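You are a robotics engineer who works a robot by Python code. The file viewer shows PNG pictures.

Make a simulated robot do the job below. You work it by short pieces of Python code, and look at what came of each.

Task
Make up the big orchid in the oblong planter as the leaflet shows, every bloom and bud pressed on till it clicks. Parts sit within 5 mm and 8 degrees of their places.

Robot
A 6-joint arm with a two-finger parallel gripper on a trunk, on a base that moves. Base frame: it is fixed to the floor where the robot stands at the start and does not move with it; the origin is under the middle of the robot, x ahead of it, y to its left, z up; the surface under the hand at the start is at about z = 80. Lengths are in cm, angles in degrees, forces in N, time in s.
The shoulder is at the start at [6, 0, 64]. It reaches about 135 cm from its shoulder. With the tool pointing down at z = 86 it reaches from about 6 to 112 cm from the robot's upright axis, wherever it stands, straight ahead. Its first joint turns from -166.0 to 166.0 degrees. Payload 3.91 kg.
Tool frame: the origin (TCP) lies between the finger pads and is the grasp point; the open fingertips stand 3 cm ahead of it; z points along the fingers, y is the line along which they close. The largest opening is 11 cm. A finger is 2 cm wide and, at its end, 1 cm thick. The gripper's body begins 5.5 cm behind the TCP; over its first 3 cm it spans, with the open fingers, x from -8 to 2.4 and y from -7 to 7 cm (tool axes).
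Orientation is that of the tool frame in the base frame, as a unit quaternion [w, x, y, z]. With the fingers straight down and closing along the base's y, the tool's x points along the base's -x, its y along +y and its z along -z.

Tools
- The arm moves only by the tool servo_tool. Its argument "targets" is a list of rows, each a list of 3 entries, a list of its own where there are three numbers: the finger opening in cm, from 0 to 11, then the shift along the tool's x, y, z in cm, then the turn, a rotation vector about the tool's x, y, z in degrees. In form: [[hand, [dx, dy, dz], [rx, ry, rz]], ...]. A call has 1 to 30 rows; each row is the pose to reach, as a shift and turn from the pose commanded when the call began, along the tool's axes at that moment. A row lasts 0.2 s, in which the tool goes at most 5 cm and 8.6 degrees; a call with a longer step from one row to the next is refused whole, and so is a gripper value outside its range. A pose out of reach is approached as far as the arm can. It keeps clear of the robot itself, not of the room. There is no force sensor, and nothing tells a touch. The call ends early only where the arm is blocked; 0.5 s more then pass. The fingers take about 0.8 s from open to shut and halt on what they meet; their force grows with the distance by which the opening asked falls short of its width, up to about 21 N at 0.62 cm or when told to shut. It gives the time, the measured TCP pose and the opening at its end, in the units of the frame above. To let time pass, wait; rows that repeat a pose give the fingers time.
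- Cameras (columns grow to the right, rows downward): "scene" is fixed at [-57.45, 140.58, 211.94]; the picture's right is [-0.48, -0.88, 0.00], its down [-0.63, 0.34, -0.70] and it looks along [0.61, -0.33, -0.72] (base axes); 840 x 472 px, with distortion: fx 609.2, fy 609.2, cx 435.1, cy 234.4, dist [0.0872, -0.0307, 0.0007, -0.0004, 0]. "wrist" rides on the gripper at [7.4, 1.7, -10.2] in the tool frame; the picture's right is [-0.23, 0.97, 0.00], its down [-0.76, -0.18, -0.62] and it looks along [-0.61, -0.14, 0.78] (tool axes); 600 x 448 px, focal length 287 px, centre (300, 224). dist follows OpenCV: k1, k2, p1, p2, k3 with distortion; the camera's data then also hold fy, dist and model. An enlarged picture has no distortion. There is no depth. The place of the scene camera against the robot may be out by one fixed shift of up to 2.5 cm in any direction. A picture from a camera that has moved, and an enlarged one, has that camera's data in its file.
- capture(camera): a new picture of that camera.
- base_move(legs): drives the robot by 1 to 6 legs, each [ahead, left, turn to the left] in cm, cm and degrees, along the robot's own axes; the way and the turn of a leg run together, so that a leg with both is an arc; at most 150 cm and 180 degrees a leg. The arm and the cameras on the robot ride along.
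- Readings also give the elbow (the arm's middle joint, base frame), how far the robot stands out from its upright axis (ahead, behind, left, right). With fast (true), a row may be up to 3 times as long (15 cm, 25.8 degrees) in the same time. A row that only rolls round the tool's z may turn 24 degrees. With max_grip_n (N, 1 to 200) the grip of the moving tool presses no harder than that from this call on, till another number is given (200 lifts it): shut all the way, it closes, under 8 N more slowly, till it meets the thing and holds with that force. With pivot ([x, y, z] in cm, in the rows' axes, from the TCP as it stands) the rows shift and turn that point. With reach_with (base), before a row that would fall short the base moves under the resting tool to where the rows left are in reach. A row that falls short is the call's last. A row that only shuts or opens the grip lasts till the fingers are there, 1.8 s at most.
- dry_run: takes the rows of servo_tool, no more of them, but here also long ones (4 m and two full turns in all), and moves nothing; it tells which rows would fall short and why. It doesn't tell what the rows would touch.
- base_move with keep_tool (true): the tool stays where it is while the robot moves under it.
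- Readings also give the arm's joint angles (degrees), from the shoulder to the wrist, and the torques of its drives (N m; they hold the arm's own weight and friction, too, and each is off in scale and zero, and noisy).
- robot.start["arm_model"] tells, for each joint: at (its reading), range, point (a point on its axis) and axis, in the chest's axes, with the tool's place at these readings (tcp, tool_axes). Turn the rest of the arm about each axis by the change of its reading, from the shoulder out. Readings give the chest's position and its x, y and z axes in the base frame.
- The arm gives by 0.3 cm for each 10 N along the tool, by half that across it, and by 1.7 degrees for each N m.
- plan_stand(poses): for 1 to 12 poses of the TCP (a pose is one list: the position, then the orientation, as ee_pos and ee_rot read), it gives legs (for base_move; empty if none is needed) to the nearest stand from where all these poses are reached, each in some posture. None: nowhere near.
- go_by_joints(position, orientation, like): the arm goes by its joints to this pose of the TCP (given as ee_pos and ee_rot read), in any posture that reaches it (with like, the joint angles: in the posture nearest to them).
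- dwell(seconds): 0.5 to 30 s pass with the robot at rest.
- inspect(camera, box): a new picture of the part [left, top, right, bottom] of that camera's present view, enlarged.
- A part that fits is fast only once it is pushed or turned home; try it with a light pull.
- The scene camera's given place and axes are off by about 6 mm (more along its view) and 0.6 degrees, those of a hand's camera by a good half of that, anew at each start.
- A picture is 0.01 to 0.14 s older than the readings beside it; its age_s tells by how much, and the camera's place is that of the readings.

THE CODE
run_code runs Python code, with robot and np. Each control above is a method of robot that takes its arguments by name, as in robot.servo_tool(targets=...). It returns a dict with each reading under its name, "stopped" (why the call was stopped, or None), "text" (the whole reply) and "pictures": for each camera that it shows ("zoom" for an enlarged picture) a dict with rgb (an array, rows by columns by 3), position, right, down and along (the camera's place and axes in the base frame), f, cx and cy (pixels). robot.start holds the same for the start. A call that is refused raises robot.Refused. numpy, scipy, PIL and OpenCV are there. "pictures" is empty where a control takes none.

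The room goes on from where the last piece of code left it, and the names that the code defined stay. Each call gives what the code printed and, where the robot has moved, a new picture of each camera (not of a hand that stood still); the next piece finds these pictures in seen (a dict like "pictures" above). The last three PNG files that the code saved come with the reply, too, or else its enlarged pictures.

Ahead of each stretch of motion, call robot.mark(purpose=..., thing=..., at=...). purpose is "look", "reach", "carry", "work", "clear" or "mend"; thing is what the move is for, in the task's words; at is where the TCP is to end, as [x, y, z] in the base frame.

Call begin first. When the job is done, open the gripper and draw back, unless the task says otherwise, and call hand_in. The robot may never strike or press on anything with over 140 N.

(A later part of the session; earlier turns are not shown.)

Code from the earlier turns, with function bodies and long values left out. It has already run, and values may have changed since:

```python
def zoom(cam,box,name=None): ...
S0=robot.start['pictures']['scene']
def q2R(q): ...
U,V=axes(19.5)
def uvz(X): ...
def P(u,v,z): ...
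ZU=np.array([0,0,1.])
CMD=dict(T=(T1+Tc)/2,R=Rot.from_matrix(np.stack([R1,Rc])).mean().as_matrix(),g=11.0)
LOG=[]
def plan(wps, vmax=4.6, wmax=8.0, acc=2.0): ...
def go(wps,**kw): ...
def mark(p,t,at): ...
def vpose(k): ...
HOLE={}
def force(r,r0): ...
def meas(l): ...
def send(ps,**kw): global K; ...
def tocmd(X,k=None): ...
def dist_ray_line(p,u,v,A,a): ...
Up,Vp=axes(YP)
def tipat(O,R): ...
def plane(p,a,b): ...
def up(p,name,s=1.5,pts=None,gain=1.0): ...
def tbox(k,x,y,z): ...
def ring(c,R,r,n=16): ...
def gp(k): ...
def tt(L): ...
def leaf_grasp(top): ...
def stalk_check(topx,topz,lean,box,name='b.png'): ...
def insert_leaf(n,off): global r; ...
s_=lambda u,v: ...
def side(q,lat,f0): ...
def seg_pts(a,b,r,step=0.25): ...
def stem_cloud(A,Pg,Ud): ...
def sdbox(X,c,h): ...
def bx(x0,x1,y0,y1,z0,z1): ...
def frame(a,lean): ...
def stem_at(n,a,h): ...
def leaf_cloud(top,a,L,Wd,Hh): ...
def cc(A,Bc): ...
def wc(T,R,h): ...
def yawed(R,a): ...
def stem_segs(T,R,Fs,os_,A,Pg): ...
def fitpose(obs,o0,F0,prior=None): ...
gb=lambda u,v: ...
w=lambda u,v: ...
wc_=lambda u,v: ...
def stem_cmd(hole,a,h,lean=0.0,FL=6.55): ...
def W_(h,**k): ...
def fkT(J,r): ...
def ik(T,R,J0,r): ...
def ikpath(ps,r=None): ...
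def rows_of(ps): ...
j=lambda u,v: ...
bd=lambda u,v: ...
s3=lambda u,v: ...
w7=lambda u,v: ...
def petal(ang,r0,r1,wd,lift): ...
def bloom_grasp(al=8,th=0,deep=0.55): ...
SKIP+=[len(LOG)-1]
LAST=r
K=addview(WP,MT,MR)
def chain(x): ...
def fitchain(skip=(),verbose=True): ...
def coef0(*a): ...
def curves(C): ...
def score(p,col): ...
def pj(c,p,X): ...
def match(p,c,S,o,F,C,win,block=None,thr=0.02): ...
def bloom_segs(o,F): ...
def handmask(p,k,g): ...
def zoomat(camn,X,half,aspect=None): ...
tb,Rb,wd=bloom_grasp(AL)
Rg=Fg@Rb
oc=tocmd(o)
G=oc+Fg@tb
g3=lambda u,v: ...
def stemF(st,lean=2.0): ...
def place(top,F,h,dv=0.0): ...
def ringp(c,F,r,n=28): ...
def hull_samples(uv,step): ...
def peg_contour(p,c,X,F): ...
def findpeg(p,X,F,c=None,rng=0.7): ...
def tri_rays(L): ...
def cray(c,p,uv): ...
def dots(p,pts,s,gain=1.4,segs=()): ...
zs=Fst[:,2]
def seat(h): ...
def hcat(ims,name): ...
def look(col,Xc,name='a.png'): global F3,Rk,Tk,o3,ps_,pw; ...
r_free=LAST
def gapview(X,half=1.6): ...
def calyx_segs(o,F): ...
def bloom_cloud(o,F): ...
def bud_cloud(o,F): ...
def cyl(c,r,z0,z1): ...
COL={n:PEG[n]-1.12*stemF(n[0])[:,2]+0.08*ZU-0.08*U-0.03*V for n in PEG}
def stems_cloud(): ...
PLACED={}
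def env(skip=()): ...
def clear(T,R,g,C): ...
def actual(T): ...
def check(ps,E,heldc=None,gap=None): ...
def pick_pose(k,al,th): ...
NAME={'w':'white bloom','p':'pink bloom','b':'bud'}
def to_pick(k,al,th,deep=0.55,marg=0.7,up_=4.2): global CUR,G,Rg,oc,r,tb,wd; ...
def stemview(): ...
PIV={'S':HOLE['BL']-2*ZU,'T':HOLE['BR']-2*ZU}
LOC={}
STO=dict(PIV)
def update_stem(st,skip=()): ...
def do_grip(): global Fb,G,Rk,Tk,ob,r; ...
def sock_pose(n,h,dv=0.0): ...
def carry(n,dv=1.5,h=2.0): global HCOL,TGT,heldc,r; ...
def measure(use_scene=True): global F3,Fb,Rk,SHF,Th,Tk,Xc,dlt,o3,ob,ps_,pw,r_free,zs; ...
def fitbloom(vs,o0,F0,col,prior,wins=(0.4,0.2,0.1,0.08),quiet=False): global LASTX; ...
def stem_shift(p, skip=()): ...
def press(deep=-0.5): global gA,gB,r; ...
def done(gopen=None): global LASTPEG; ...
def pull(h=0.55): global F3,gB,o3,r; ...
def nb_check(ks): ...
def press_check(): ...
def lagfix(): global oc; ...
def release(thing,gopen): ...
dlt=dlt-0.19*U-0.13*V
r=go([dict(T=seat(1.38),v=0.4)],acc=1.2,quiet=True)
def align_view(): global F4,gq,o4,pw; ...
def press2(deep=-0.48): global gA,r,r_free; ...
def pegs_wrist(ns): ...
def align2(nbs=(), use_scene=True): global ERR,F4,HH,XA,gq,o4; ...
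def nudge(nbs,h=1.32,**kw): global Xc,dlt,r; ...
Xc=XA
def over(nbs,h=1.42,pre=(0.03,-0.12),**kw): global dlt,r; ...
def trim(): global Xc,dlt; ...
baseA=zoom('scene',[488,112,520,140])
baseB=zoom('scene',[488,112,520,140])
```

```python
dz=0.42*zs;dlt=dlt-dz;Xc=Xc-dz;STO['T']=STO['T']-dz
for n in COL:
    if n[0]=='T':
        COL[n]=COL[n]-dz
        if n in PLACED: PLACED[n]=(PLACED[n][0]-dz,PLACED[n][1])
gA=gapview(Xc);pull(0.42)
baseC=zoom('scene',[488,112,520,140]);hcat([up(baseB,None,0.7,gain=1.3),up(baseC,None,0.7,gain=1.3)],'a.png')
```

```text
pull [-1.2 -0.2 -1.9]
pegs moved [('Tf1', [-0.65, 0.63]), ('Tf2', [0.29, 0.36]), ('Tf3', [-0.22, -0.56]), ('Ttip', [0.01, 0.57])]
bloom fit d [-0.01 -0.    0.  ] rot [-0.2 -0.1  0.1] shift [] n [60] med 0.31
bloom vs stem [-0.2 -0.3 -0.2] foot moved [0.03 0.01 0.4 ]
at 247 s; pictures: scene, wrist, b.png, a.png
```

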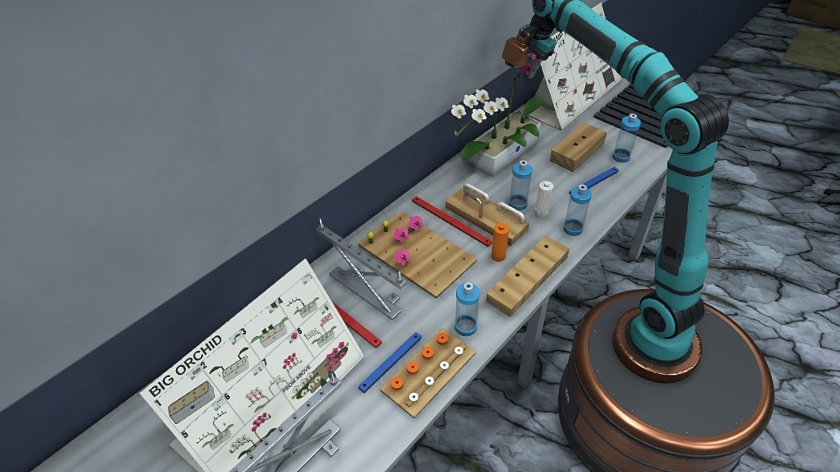

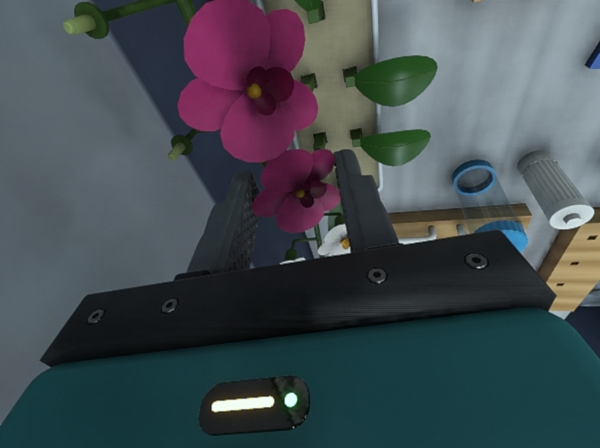

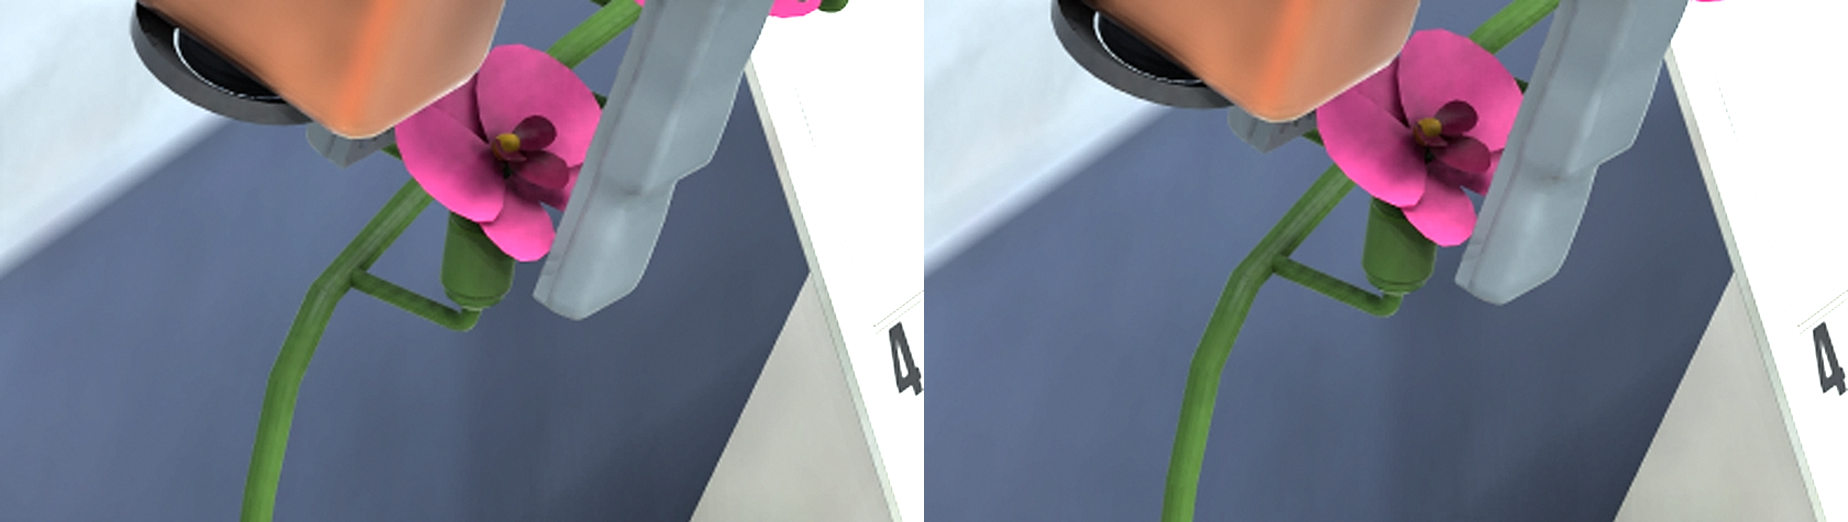

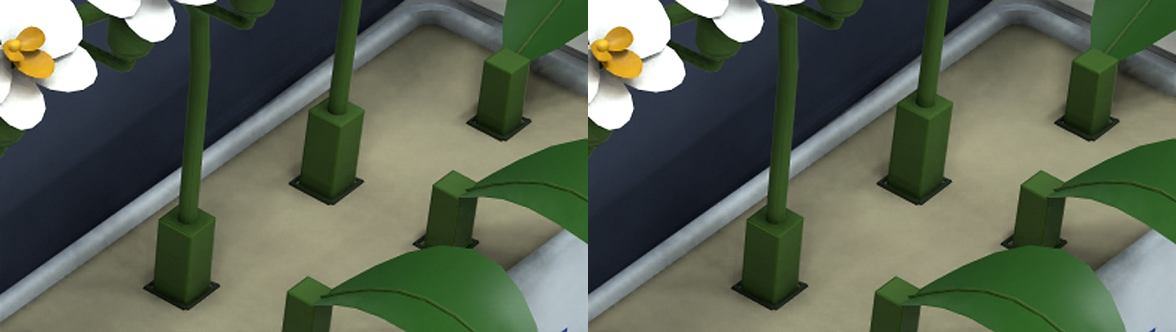

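```python
def release(thing,gopen):
    st=TGT[0];nom=PIV[st]+stemF(st)@LOC[TGT];a=Vp if st=='S' else -Vp
    du=float(np.clip((nom-COL[TGT])@U,-.3,.3));print('upright shift',round(du,2))
    T=seat(-0.2)+du*U-0.05*a;mark('work',thing,T)
    go([dict(T=T,v=0.45)],acc=1.2,quiet=True);SKIP.append(len(LOG)-1)
    mark('clear',thing,T+4*ZU);send([(T,CMD['R'],gopen)],quiet=True);SKIP.append(len(LOG)-1)
done(4.9)
im,Fo=to_pick((3,3),4,5,deep=0.5,marg=0.65)
im3=update_stem('T',skip=('Ttip',))
hcat([im,im3],'a.png')
```

```text
upright shift 0.09
clearance {'finger': (0.58, 20), 'body': (4.97, 0), 'gopro': (1.77, 20), 'cam': (8.04, 0), 'wall': (np.float64(8.8), 0)} rows 21
t 253.4 rows 21 cmd [76.   72.15 88.32] ee-cmd [ 0.02 -0.09 -0.14] [ 0.21 -0.    0.12] cam-cmd [-0.15 -0.17  0.11] [ 0.08 -0.01  0.18] gap 4.91 
  J [-39.1, 17.3, 0.0, 88.2, 1.5, 67.8, -52.3] tq [0.57, -45.79, -0.98, -21.16, 0.15, -0.48, -0.11]
bloom fit d [-0.1   0.03  0.01] rot [-0.1  0.1  0.1] shift [] n [90] med 0.23
bloom cmd frame - expected [-0.14  0.2   0.02]
stem T pitch/roll/yaw [ 0.  -0.5  0. ] shift [-0.01 -0.01  0.01] {'Tf1': 0.0, 'Tf2': 0.0, 'Tf3': 0.01}
at 253 s; pictures: scene, wrist, a.png
```

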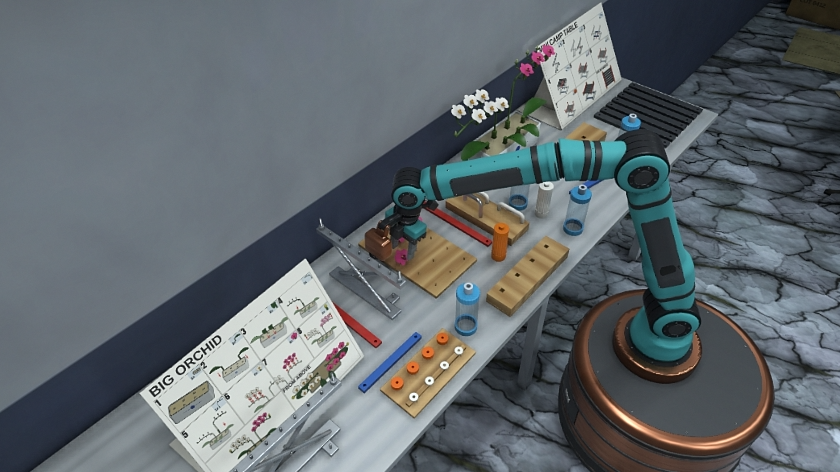

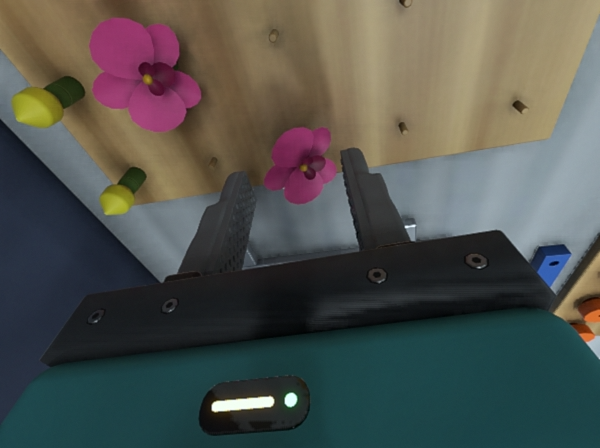

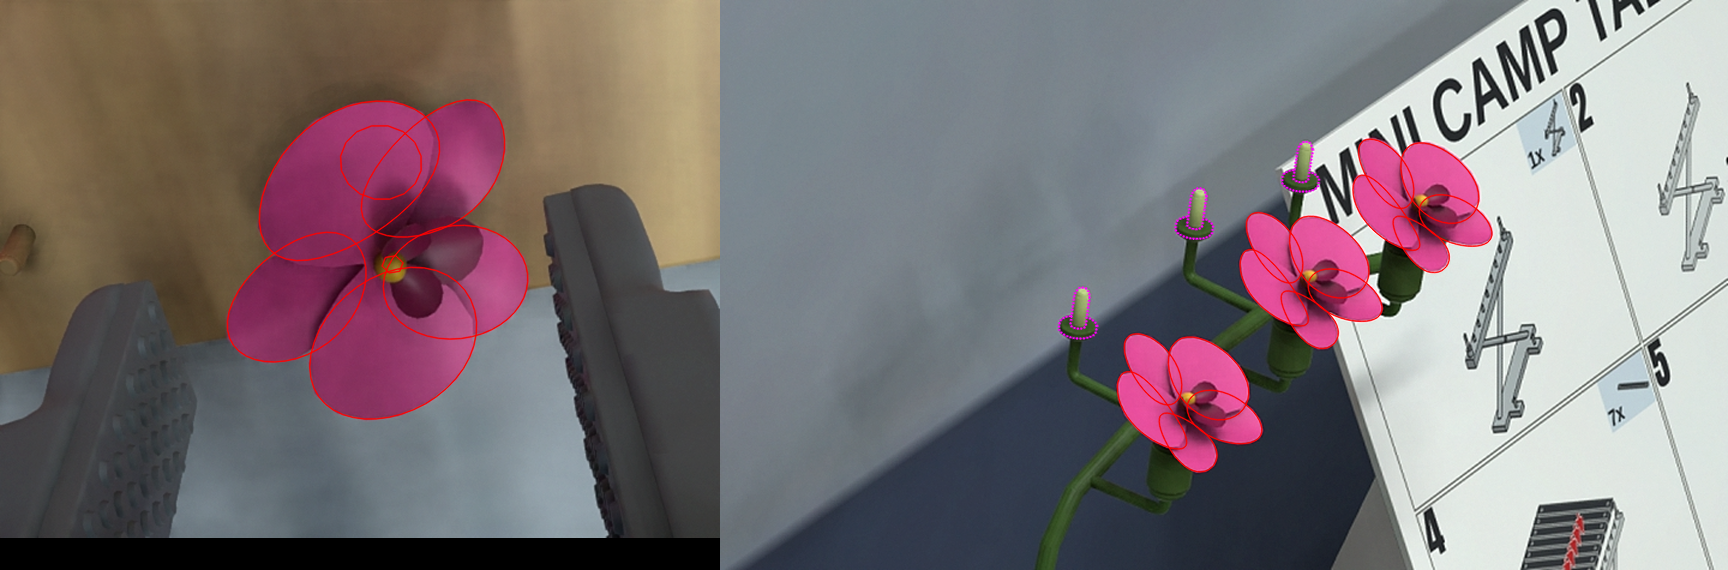

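```python
oc=oc+0.03*U
im=do_grip()
hcat([im],'a.png')
```

```text
t 255.7 rows 4 cmd [76.09 72.6  85.46] ee-cmd [-0.09 -0.23  0.18] [ 0.05 -0.03  0.13] cam-cmd [-0.05 -0.21 -0.02] [-0.16 -0.02  0.27] gap 3.89 
  J [-39.3, 18.2, 0.0, 89.8, 1.7, 65.5, -52.3] tq [0.66, -45.95, -1.21, -20.93, -0.31, -0.81, -0.02]
force [-0.7 -0.4  0.5] expected gap 4.03
bloom fit d [-0.02  0.01  0.01] rot [ 0.6 -1.9 -0.1] shift [] n [60] med 0.32
at 256 s; pictures: scene, wrist, a.png
```

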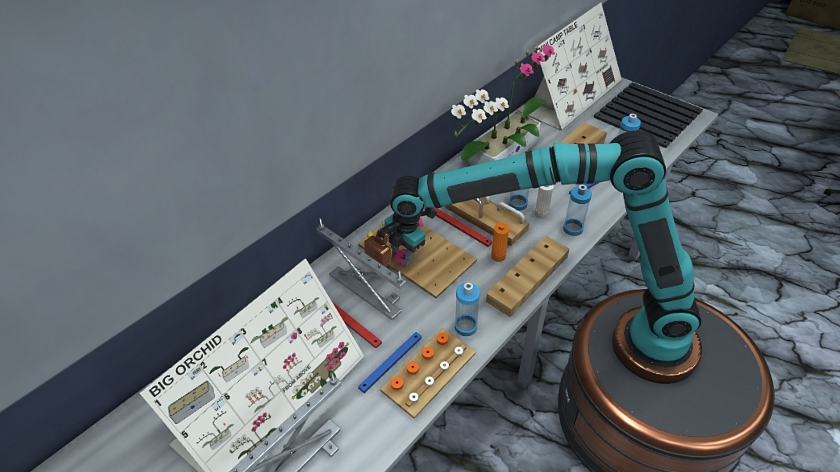

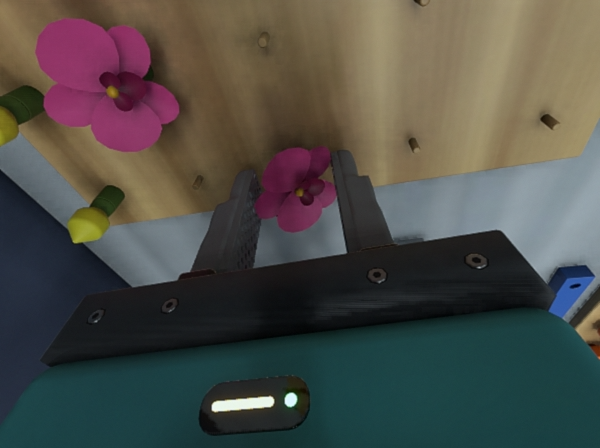

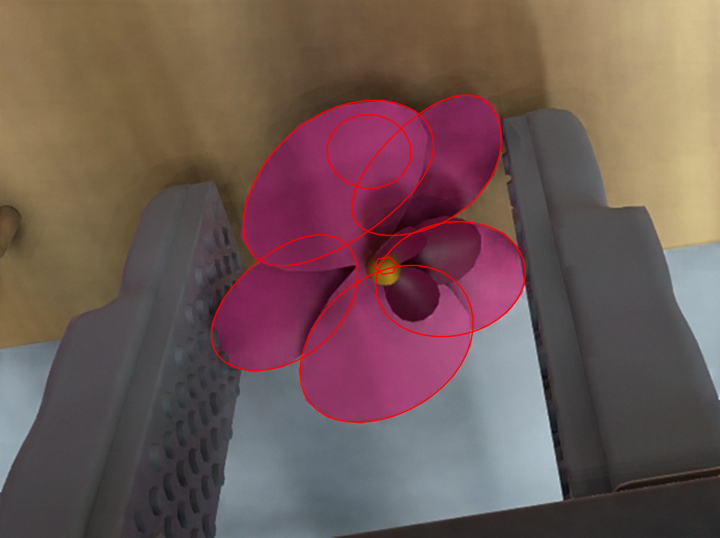

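```python
carry('Tf3');measure();press_check()
```

```text
clearance {'finger': (0.49, 23), 'body': (8.31, 23), 'gopro': (1.47, 0), 'cam': (13.62, 0), 'held': (1.3, 23), 'wall': (np.float64(2.4), 23)} rows 24
t 262.1 rows 25 cmd [ 90.68  -5.9  114.97] ee-cmd [-0.35 -0.07 -0.18] [ 0.36 -0.27  0.08] cam-cmd [-0.34 -0.23  0.02] [ 0.21 -0.28  0.21] gap 3.9 
  J [22.4, 23.5, 0.0, 50.9, 7.6, 105.0, -109.8] tq [-0.13, -51.82, -1.0, -20.33, 0.37, -0.16, -0.07]
bloom fit d [ 0.02 -0.01  0.03] rot [-0.2 -0.   0.3] shift [ 0.12 -0.12] n [61, 27] med 0.12
peg model [ 90.58  -7.03 108.47] stereo [ 90.58  -6.9  108.36] [0.0, 0.02] wrist+height [ 90.57  -6.91 108.38] scene peg off [0.6 1.1]
move [ 0.05 -1.29 -2.1 ] misalign [ 0.1 -0.3  0.1]
clearance {'finger': (0.58, 0), 'body': (6.37, 5), 'gopro': (4.99, 5), 'cam': (13.51, 5), 'wall': (np.float64(2.3), 0)} rows 6
at 262 s; pictures: scene, wrist, a.png
```

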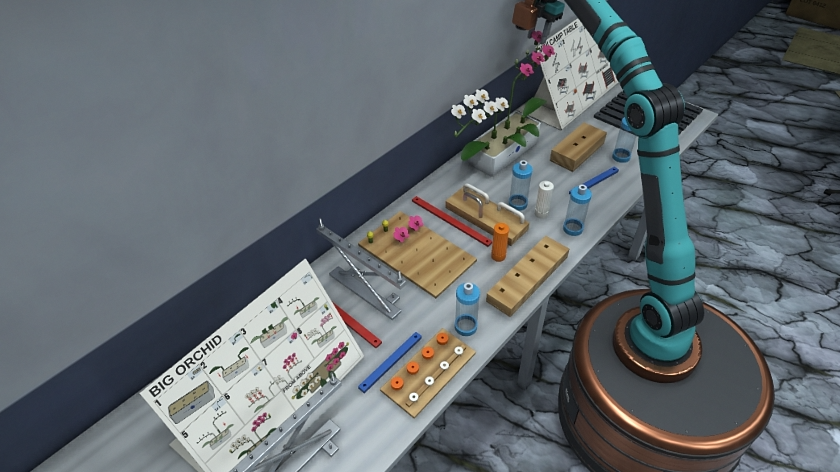

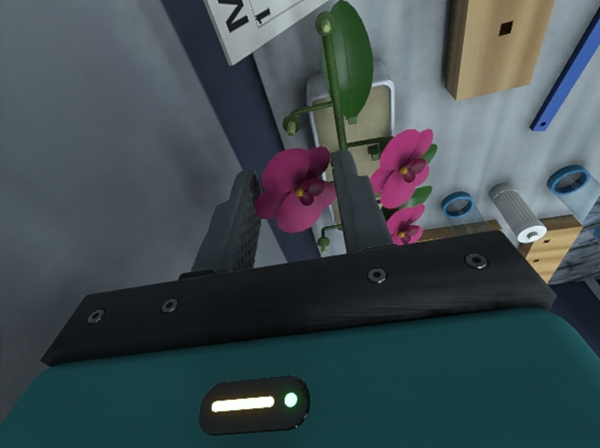

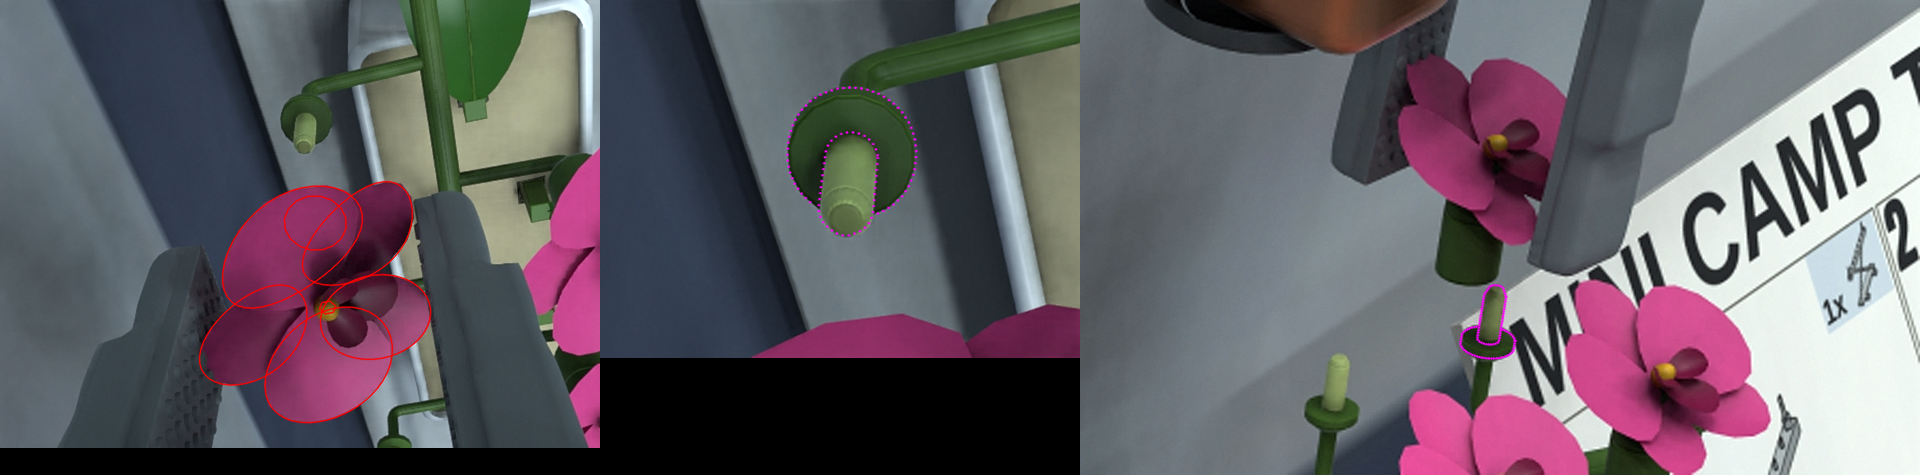

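```python
over(['Ttip'],pre=(0.05,-0.14))
```

```text
bloom fit d [-0.01 -0.01  0.  ] rot [ 0.3 -0.1 -0.1] shift [ 0.11 -0.19] n [61, 27] med 0.15
Ttip wrist - (model+bias) [-0.02 -0.01  0.  ]
stereo [0.08 0.04 0.  ] h 1.47 [0.0, 0.0]
wrist+height [0.09 0.08 0.  ] h 1.41 
neighbours [0.11 0.03 0.  ] h 1.39
at 263 s; pictures: scene, wrist, a.png
```

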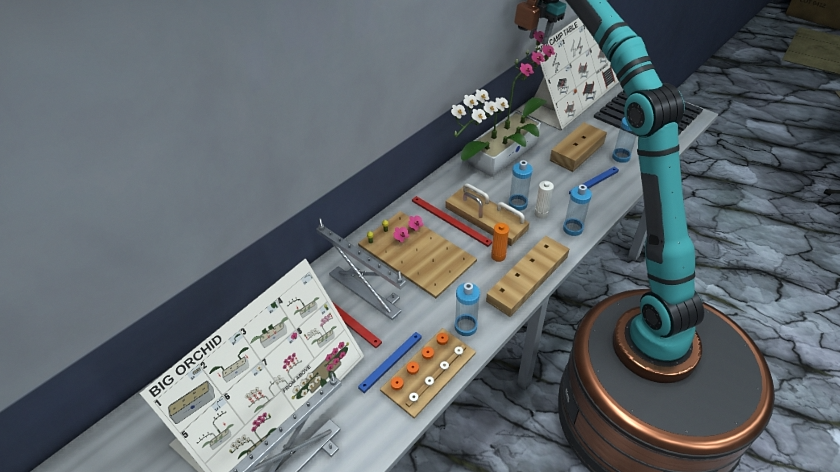

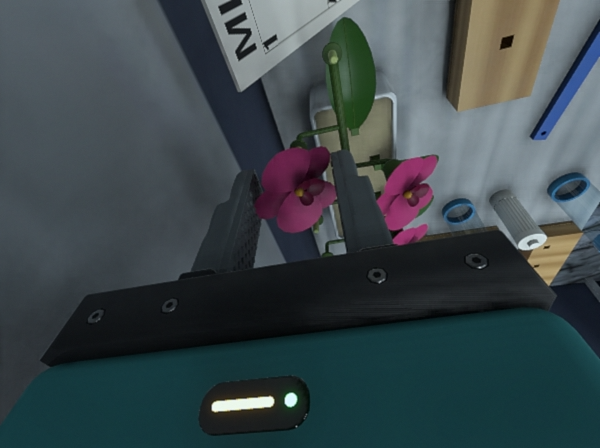

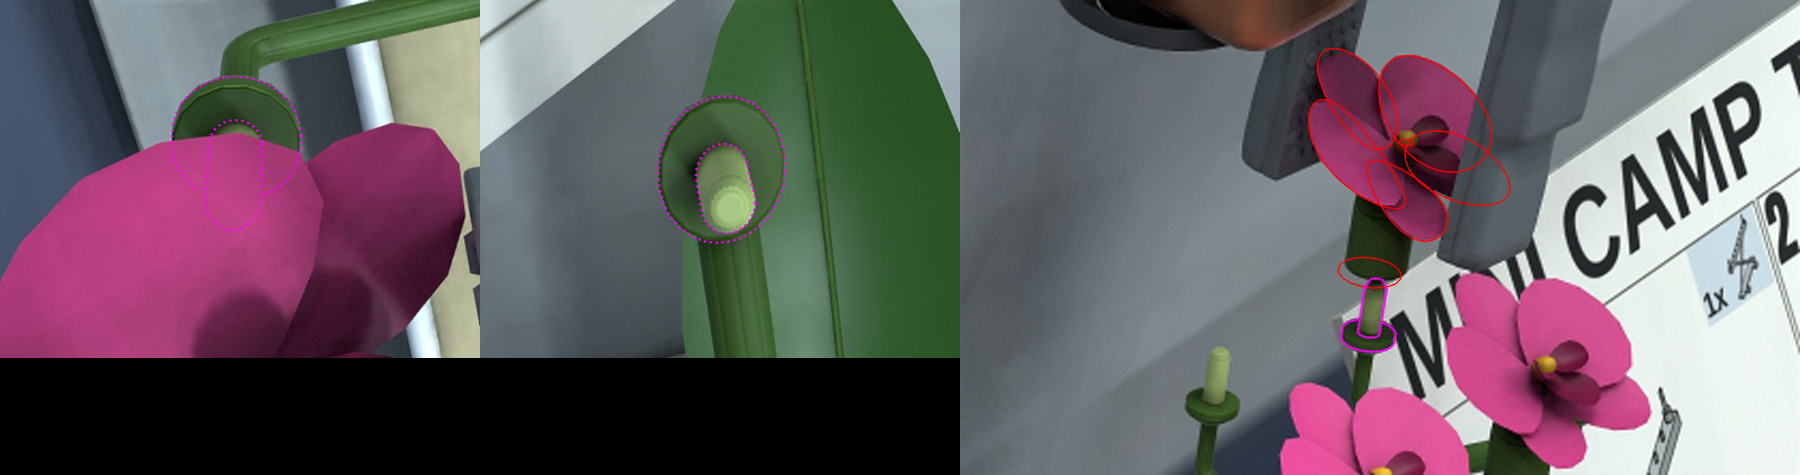

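```python
def press2(deep=-0.48):
    global r,gA,r_free
    r_free=LAST;mark('work',NAME[HCOL],seat(0))
    hc=float((CMD['T']-seat(0))@zs)
    ps=[(seat(min(hc,1.5)-0.08),CMD['R'],0)]+[(seat(h),CMD['R'],0) for h in np.linspace(min(hc,1.5)-0.22,0.6,3)]
    r=send(ps,quiet=True);f=force(r,r_free)[0];print('engaged',f,uvz(vpose(K)[0]-CMD['T']))
    if f[2]>4.5: print('BLOCKED');return False
    r1=r
    r=go([dict(T=seat(deep),v=0.3)],acc=1.0,quiet=True);SKIP.append(len(LOG)-1);f=force(r,r1)[0]
    print('pressed',f,'give',round(float((vpose(K)[0]-CMD['T'])[2]-(meas(LOG[-2])[0]-LOG[-2][0]['T'])[2]),2))
    gA=gapview(Xc);return True
trim()
if press2(-0.46): pull(0.45)
```

```text
engaged [1.1 1.2 0.5] [-0.3  -0.08 -0.01]
pressed [-1.2 -4.3  7.7] give 0.15
pull [-0.8  0.8 -0.3]
pegs moved [('Tf1', [0.08, -0.34]), ('Tf2', [0.07, -0.33]), ('Ttip', [-0.29, 0.57])]
bloom fit d [ 0.    0.02 -0.03] rot [ 0.7 -0.3  0.2] shift [] n [61] med 0.3
bloom vs stem [ 0.8 -0.6  0.3] foot moved [-0.04  0.02  0.44]
at 266 s; pictures: scene, wrist, b.png
```

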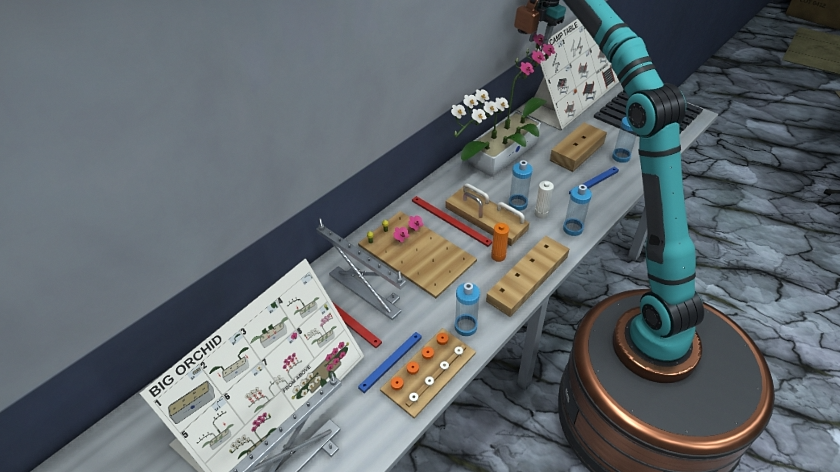

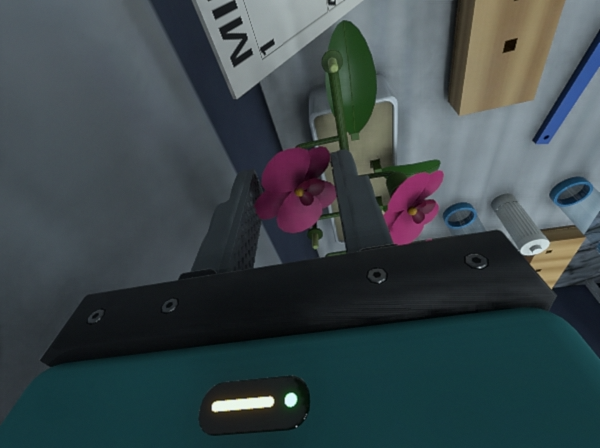

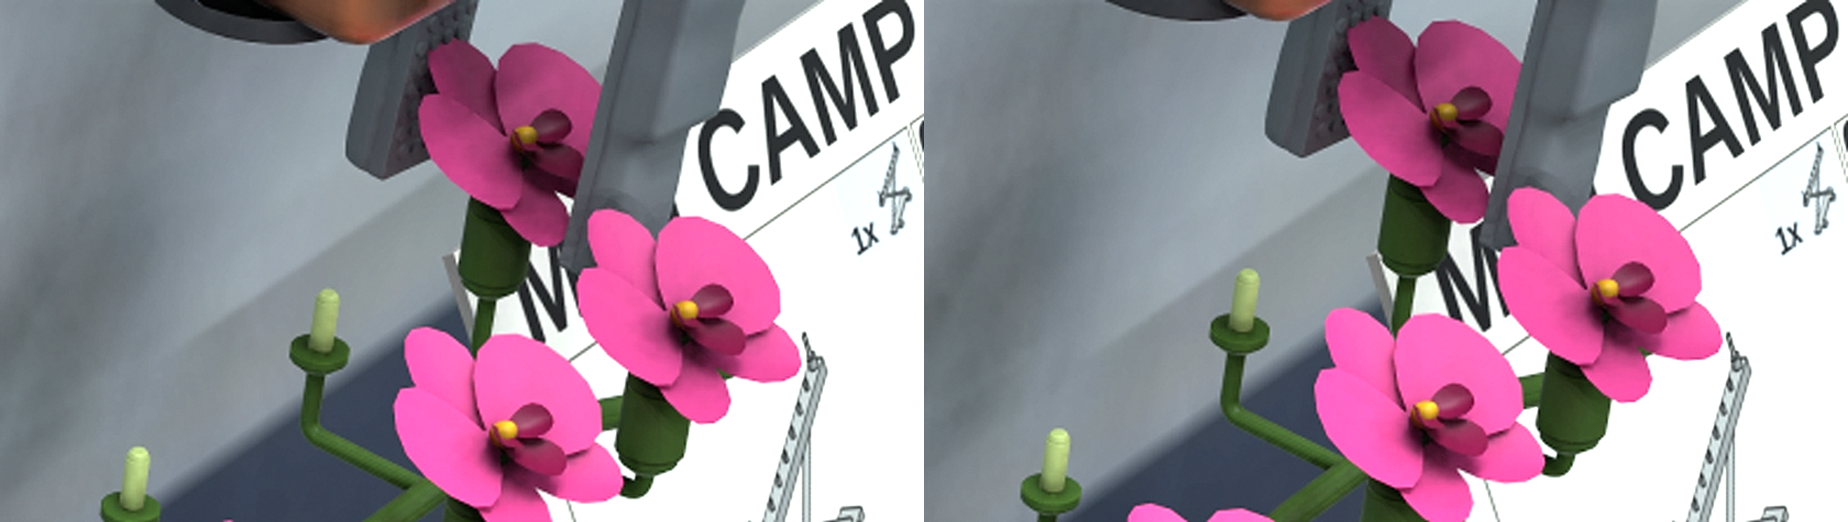

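```python
print('open here',clear(actual(seat(-0.2)),CMD['R'],4.65,env()))
done(4.65)
im,Fo=to_pick((4,1),4,5,deep=0.5,marg=0.55,up_=5.0)
im3=update_stem('T',skip=('Ttip',))
hcat([im,im3],'a.png')
```

```text
open here {'finger': 0.79, 'body': 6.16, 'gopro': 4.75, 'cam': 13.47}
upright shift 0.23
clearance {'finger': (0.55, 22), 'body': (6.77, 0), 'gopro': (5.38, 0), 'cam': (8.14, 22), 'wall': (np.float64(2.1), 0)} rows 23
STOPPED stopped in row 10: the arm was blocked; the commanded pose is now the measured one t: 270.1
ee_pos: [69.06, 35.98, 117.03]
ee_rot: [-0.018, 0.813, -0.581, -0.046]
finger_gap: 5.36
joint angles: [12.0, 5.5, 0.0, 73.3, 5.4, 103.3, -100.0]
joint torques: [-1.65, -30.52, -0.79, -21.12, 0.34, 0.32, -0.01]
elbow: [17.41, 27.18, 122.47]
joints allow a turn about the tool's z of: [260.0, -60.0]
robot x, y, heading: [1.68, 23.6, 19.5]
stands out: [73.6, 30.5, 30.5, 30.5]
chest position: [7.46, 25.71, 63.98]
chest axes: [[0.9417, 0.3365, -0.0041], [-0.3365, 0.9417, 0.0016], [0.0044, -0.0001, 1.0]]
stopped in row 10: the arm was blocked; the commanded pose is now the measured one
t 270.1 rows 23 cmd [82.44 59.83 88.32] ee-cmd [ -5.33 -48.96  28.71] [-5.21 -0.45  2.12] cam-cmd [ -5.4  -49.14  28.72] [-5.15 -0.5   2.18] gap 5.36 
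  J [12.0, 5.5, 0.0, 73.3, 5.4, 103.3, -100.0] tq [-1.65, -30.52, -0.79, -21.12, 0.34, 0.32, -0.01]
Traceback (most recent call last):
  File "code95", line 15, in to_pick
    p=zoomat('wrist',SLOT[k]+3*ZU,3.8);o,F=fitbloom([(p,handmask(p,K,r['finger_gap']),1e-3)],SLOT[k],Fg,TRAY[k],[.3,.3,.08,.4,.4,1.5])
                                                        ~~~~~~~~^^^^^^^^^^^^^^^^^^^^^
  File "code84", line 3, in handmask
    T,R=vpose(k);c=cam(p);m=np.zeros(p['rgb'].shape[:2],np.uint8);h=g/2
                   ~~~^^^
  File "code21", line 13, in cam
    T,R=vpose(key(p));return T+R@(ttc+c[6:9]),R@Rtc@Rot.from_rotvec(np.radians(c[9:12])).as_matrix()
        ~~~~~^^^^^^^^
  File "code21", line 9, in vpose
    w=VIEW[k];return w['T']+w['d'][:3],w['R']@Rot.from_rotvec(np.radians(w['d'][3:])).as_matrix()
      ~~~~^^^
KeyError: (np.float64(70.24), np.float64(27.46), np.float64(126.64))
at 270 s; pictures: scene, wrist, 731_zoom.png
```

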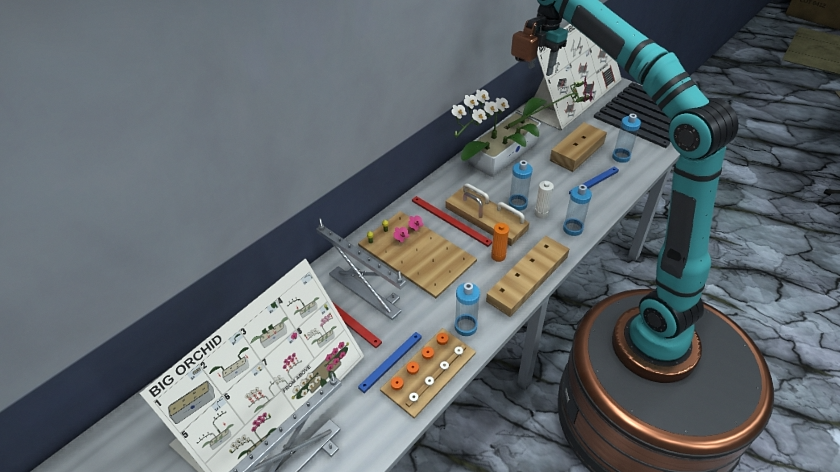

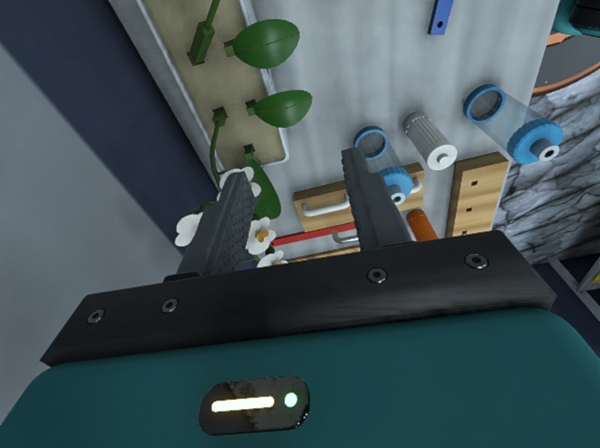

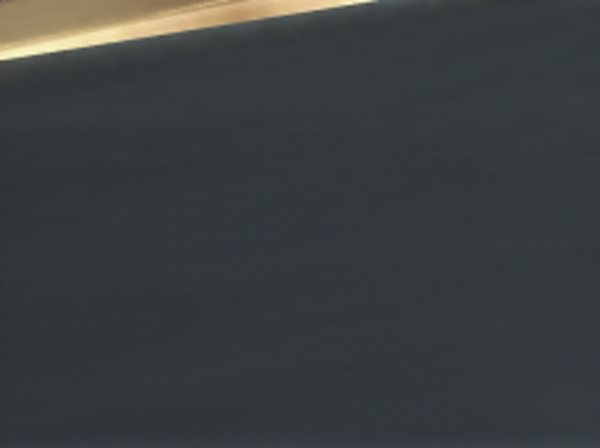

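```python
r_=robot.capture(camera='scene');S1=r_['pictures']['scene']
print(r_['text'][:900])
p1=zoom('scene',[480,40,660,190]);p2=zoom('scene',[490,75,610,155])
hcat([up(p1,None,1.15,gain=1.2)],'a.png');hcat([up(p2,None,1.8,gain=1.3)],'b.png')
for L in LOG[-4:]: print(L[1]['t'],uvz(L[0]['T']),uvz(np.array(L[1]['ee_pos'])),L[1]['finger_gap'])
```

```text
taken
266.4 [ 90.7   -7.28 113.29] [ 90.33  -7.47 113.19] 3.9
267.1 [ 90.94  -7.31 112.64] [ 90.5  -7.4 112.9] 3.9
267.6 [ 90.94  -7.31 112.64] [ 90.54  -7.35 112.61] 4.7
270.1 [82.44 59.83 88.32] [ 77.11  10.86 117.03] 5.36
at 271 s; pictures: a.png, b.png
```

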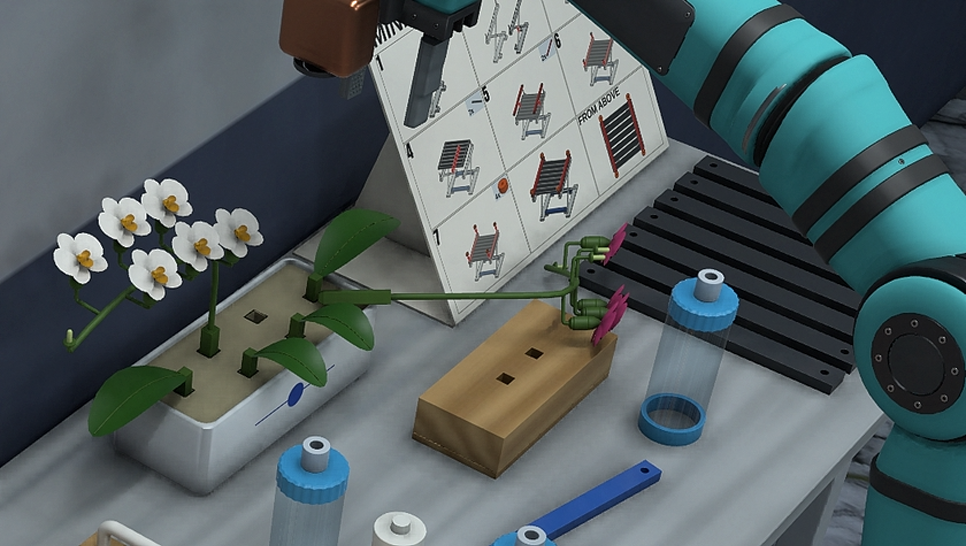

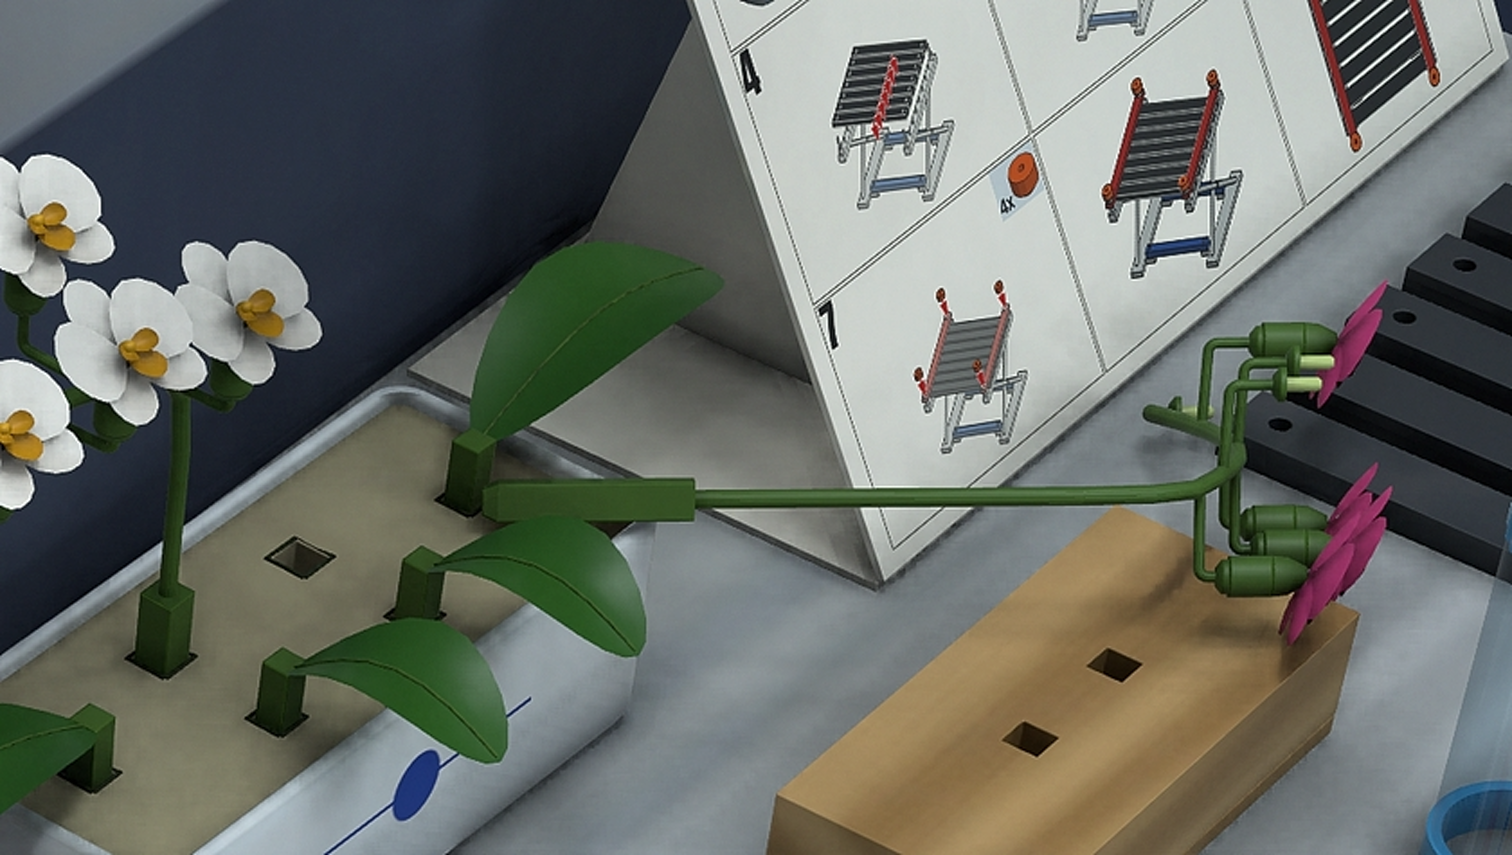

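```python
bad=dict(CMD)
# replay the planned retreat against the bloom that had just been placed
L0=LOG[-2][0];CMD.update(T=L0['T'].copy(),R=L0['R'].copy(),g=L0['g'])
T=CMD['T'].copy();zt=CMD['R'][:,2];A=T-5*zt;Hh=G-2.9*Rg[:,2];B_=P(77.5,T@V+9,A[2]+.5);Cc=Hh-Rg[:,2]*12-1.5*V
ps=plan([dict(T=A,v=2.6,b=1.5),dict(T=B_,b=4),dict(T=Cc,R=Rg,g=wd+.55,b=7),dict(T=Hh)])
Cb=bloom_cloud(*PLACED['Tf3']);print('bloom top',Cb[:,2].max().round(2))
for i,q in enumerate(ps[:12]): print(i+1,uvz(q[0]),round(q[2],2),clear(actual(q[0]),q[1],q[2],Cb)['finger'])
# true commanded pose is now the measured one
CMD.update(T=np.array(LAST['ee_pos']),R=q2R(LAST['ee_rot']),g=4.7)
for i,L in enumerate(LOG[:34]):
    R=L[0]['R'];print(i,L[1]['t'],uvz(L[0]['T']),'x',uvz(R[:,0]),'y',uvz(R[:,1]),'z',uvz(R[:,2]),L[1]['finger_gap'])
```

```text
bloom top 112.41
1 [ 90.88  -7.44 113.83] 4.65 0.42
2 [ 90.77  -7.72 116.27] 4.65 1.03
3 [ 89.08  -6.69 117.67] 4.65 2.27
4 [ 85.68  -4.23 117.79] 4.65 3.61
5 [ 82.12  -1.65 117.93] 4.65 6.26
6 [ 78.85   1.24 117.89] 4.65 9.89
7 [ 77.77   5.31 116.94] 4.65 13.0
8 [ 78.08   9.49 115.6 ] 4.66 15.96
9 [ 78.39  13.67 114.25] 4.66 19.23
10 [ 78.7   17.85 112.91] 4.67 22.83
11 [ 79.01  22.03 111.57] 4.67 26.39
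12 [ 79.32  26.21 110.23] 4.68 30.15
0 106.2 [63.41 59.97 88.41] x [ 0.02 -1.   -0.  ] y [-0.99 -0.02 -0.14] z [ 0.14  0.   -0.99] 5.03
1 108.2 [63.88 59.98 85.51] x [ 0.02 -1.   -0.  ] y [-0.99 -0.02 -0.14] z [ 0.14  0.   -0.99] 4.21
2 113.0 [ 85.06  20.2  106.49] x [ 0.01 -1.    0.04] y [-0.99 -0.02 -0.15] z [ 0.15 -0.04 -0.99] 4.15
3 114.4 [ 85.33  18.83 104.91] x [ 0.01 -1.    0.04] y [-0.99 -0.02 -0.15] z [ 0.15 -0.04 -0.99] 4.15
4 115.1 [ 85.33  18.81 104.31] x [ 0.01 -1.    0.04] y [-0.99 -0.02 -0.15] z [ 0.15 -0.04 -0.99] 4.15
5 115.6 [ 85.33  18.8  104.01] x [ 0.01 -1.    0.04] y [-0.99 -0.02 -0.15] z [ 0.15 -0.04 -0.99] 4.15
6 116.6 [ 85.33  18.82 104.76] x [ 0.01 -1.    0.04] y [-0.99 -0.02 -0.15] z [ 0.15 -0.04 -0.99] 4.15
7 117.3 [ 85.33  18.58 104.88] x [ 0.01 -1.    0.04] y [-0.99 -0.02 -0.15] z [ 0.15 -0.04 -0.99] 4.15
8 117.9 [ 85.33  18.81 104.34] x [ 0.01 -1.    0.04] y [-0.99 -0.02 -0.15] z [ 0.15 -0.04 -0.99] 4.98
9 122.5 [63.39 66.15 88.41] x [ 0.02 -1.   -0.  ] y [-0.99 -0.02 -0.14] z [ 0.14  0.   -0.99] 4.98
10 124.4 [63.73 66.2  85.54] x [ 0.02 -1.   -0.  ] y [-0.99 -0.02 -0.14] z [ 0.14  0.   -0.99] 4.15
11 129.1 [ 85.49  25.78 107.98] x [-0.01 -1.    0.03] y [-0.99  0.01 -0.13] z [ 0.13 -0.04 -0.99] 4.15
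12 130.6 [ 85.34  24.49 106.53] x [-0.01 -1.    0.03] y [-0.99  0.01 -0.13] z [ 0.13 -0.04 -0.99] 4.15
13 131.6 [ 85.34  24.46 105.63] x [-0.01 -1.    0.03] y [-0.99  0.01 -0.13] z [ 0.13 -0.04 -0.99] 4.15
14 132.6 [ 85.34  24.39 106.51] x [-0.01 -1.    0.03] y [-0.99  0.01 -0.13] z [ 0.13 -0.04 -0.99] 4.15
15 133.3 [ 85.34  24.47 106.01] x [-0.01 -1.    0.03] y [-0.99  0.01 -0.13] z [ 0.13 -0.04 -0.99] 4.94
16 137.1 [76.23 60.18 88.34] x [ 0.02 -1.   -0.  ] y [-1.   -0.02 -0.07] z [ 0.07  0.   -1.  ] 4.74
17 139.1 [76.4  60.25 85.7 ] x [ 0.02 -1.   -0.  ] y [-1.   -0.02 -0.07] z [ 0.07  0.   -1.  ] 4.02
18 142.6 [ 85.33  31.38 108.25] x [-0.   -1.    0.03] y [-1.   -0.   -0.08] z [ 0.08 -0.03 -1.  ] 4.02
19 144.0 [ 85.29  29.9  106.43] x [-0.   -1.    0.03] y [-1.   -0.   -0.08] z [ 0.08 -0.03 -1.  ] 4.02
20 145.1 [ 85.3   29.87 105.53] x [-0.   -1.    0.03] y [-1.   -0.   -0.08] z [ 0.08 -0.03 -1.  ] 4.03
21 146.1 [ 85.29  29.8  106.41] x [-0.   -1.    0.03] y [-1.   -0.   -0.08] z [ 0.08 -0.03 -1.  ] 4.03
22 146.8 [ 85.29  29.89 105.91] x [-0.   -1.    0.03] y [-1.   -0.   -0.08] z [ 0.08 -0.03 -1.  ] 4.84
23 150.9 [76.11 66.4  88.34] x [ 0.02 -1.   -0.  ] y [-1.   -0.02 -0.07] z [ 0.07  0.   -1.  ] 4.84
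24 152.8 [76.2  66.49 85.42] x [ 0.02 -1.   -0.  ] y [-1.   -0.02 -0.07] z [ 0.07  0.   -1.  ] 3.97
25 157.2 [ 90.96  23.14 108.19] x [-0.01 -1.    0.03] y [-1.    0.01 -0.05] z [ 0.05 -0.03 -1.  ] 3.97
26 158.6 [ 90.93  21.72 106.35] x [-0.01 -1.    0.03] y [-1.    0.01 -0.05] z [ 0.05 -0.03 -1.  ] 3.97
27 159.5 [ 90.93  21.69 105.45] x [-0.01 -1.    0.03] y [-1.    0.01 -0.05] z [ 0.05 -0.03 -1.  ] 3.97
28 160.6 [ 90.93  21.62 106.33] x [-0.01 -1.    0.03] y [-1.    0.01 -0.05] z [ 0.05 -0.03 -1.  ] 3.97
29 161.6 [ 90.92  21.63 106.61] x [-0.01 -1.    0.03] y [-1.    0.01 -0.05] z [ 0.05 -0.03 -1.  ] 3.97
30 162.3 [ 90.93  21.7  105.83] x [-0.01 -1.    0.03] y [-1.    0.01 -0.05] z [ 0.05 -0.03 -1.  ] 4.7
31 167.0 [69.8  72.03 88.32] x [ 0.03 -1.   -0.09] y [-1.   -0.02 -0.07] z [ 0.07  0.09 -0.99] 4.7
32 169.3 [69.77 72.35 85.27] x [ 0.03 -1.   -0.09] y [-1.   -0.02 -0.07] z [ 0.07  0.09 -0.99] 3.95
33 173.7 [ 90.9   28.42 108.99] x [-0.01 -1.   -0.05] y [-1.    0.01 -0.04] z [ 0.04  0.05 -1.  ] 3.97
at 271 s; pictures: none, as the robot has not moved
```

```python
baseD=zoom('scene',[488,112,520,140])
hcat([up(baseC,None,1.0,gain=1.3),up(baseD,None,1.0,gain=1.3)],'a.png')
im2=update_stem('S');hcat([im2],'b.png')
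from PIL import Image
a=S0['rgb'][20:260,440:720];b=robot.capture(camera='scene')['pictures']['scene']['rgb'][20:260,440:720]
Image.fromarray(np.hstack([a,b]).astype(np.uint8)).resize((1680,720),Image.LANCZOS).save('c.png')
print({k:uvz(v) for k,v in HOLE.items()})
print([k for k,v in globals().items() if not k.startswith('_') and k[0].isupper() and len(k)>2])
```

```text
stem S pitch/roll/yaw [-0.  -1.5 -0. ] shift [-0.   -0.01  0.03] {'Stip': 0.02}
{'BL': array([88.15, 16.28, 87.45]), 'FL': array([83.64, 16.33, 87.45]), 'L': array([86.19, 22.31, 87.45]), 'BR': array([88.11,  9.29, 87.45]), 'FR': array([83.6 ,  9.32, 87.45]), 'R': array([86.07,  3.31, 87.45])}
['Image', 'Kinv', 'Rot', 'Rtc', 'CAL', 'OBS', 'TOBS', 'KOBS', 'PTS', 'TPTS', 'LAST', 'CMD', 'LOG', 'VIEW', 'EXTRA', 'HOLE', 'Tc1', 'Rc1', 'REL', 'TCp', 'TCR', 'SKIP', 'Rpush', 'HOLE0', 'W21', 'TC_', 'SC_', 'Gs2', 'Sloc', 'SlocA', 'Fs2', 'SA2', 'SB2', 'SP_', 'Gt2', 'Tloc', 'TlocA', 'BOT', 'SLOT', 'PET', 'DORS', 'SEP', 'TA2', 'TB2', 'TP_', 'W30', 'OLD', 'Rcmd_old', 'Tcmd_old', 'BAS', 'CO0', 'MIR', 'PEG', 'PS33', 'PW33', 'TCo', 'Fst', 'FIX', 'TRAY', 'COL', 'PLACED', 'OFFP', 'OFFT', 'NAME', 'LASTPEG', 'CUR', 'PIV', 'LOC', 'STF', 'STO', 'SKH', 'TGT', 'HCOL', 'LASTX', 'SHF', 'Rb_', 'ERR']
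at 271 s; pictures: a.png, b.png, c.png
```

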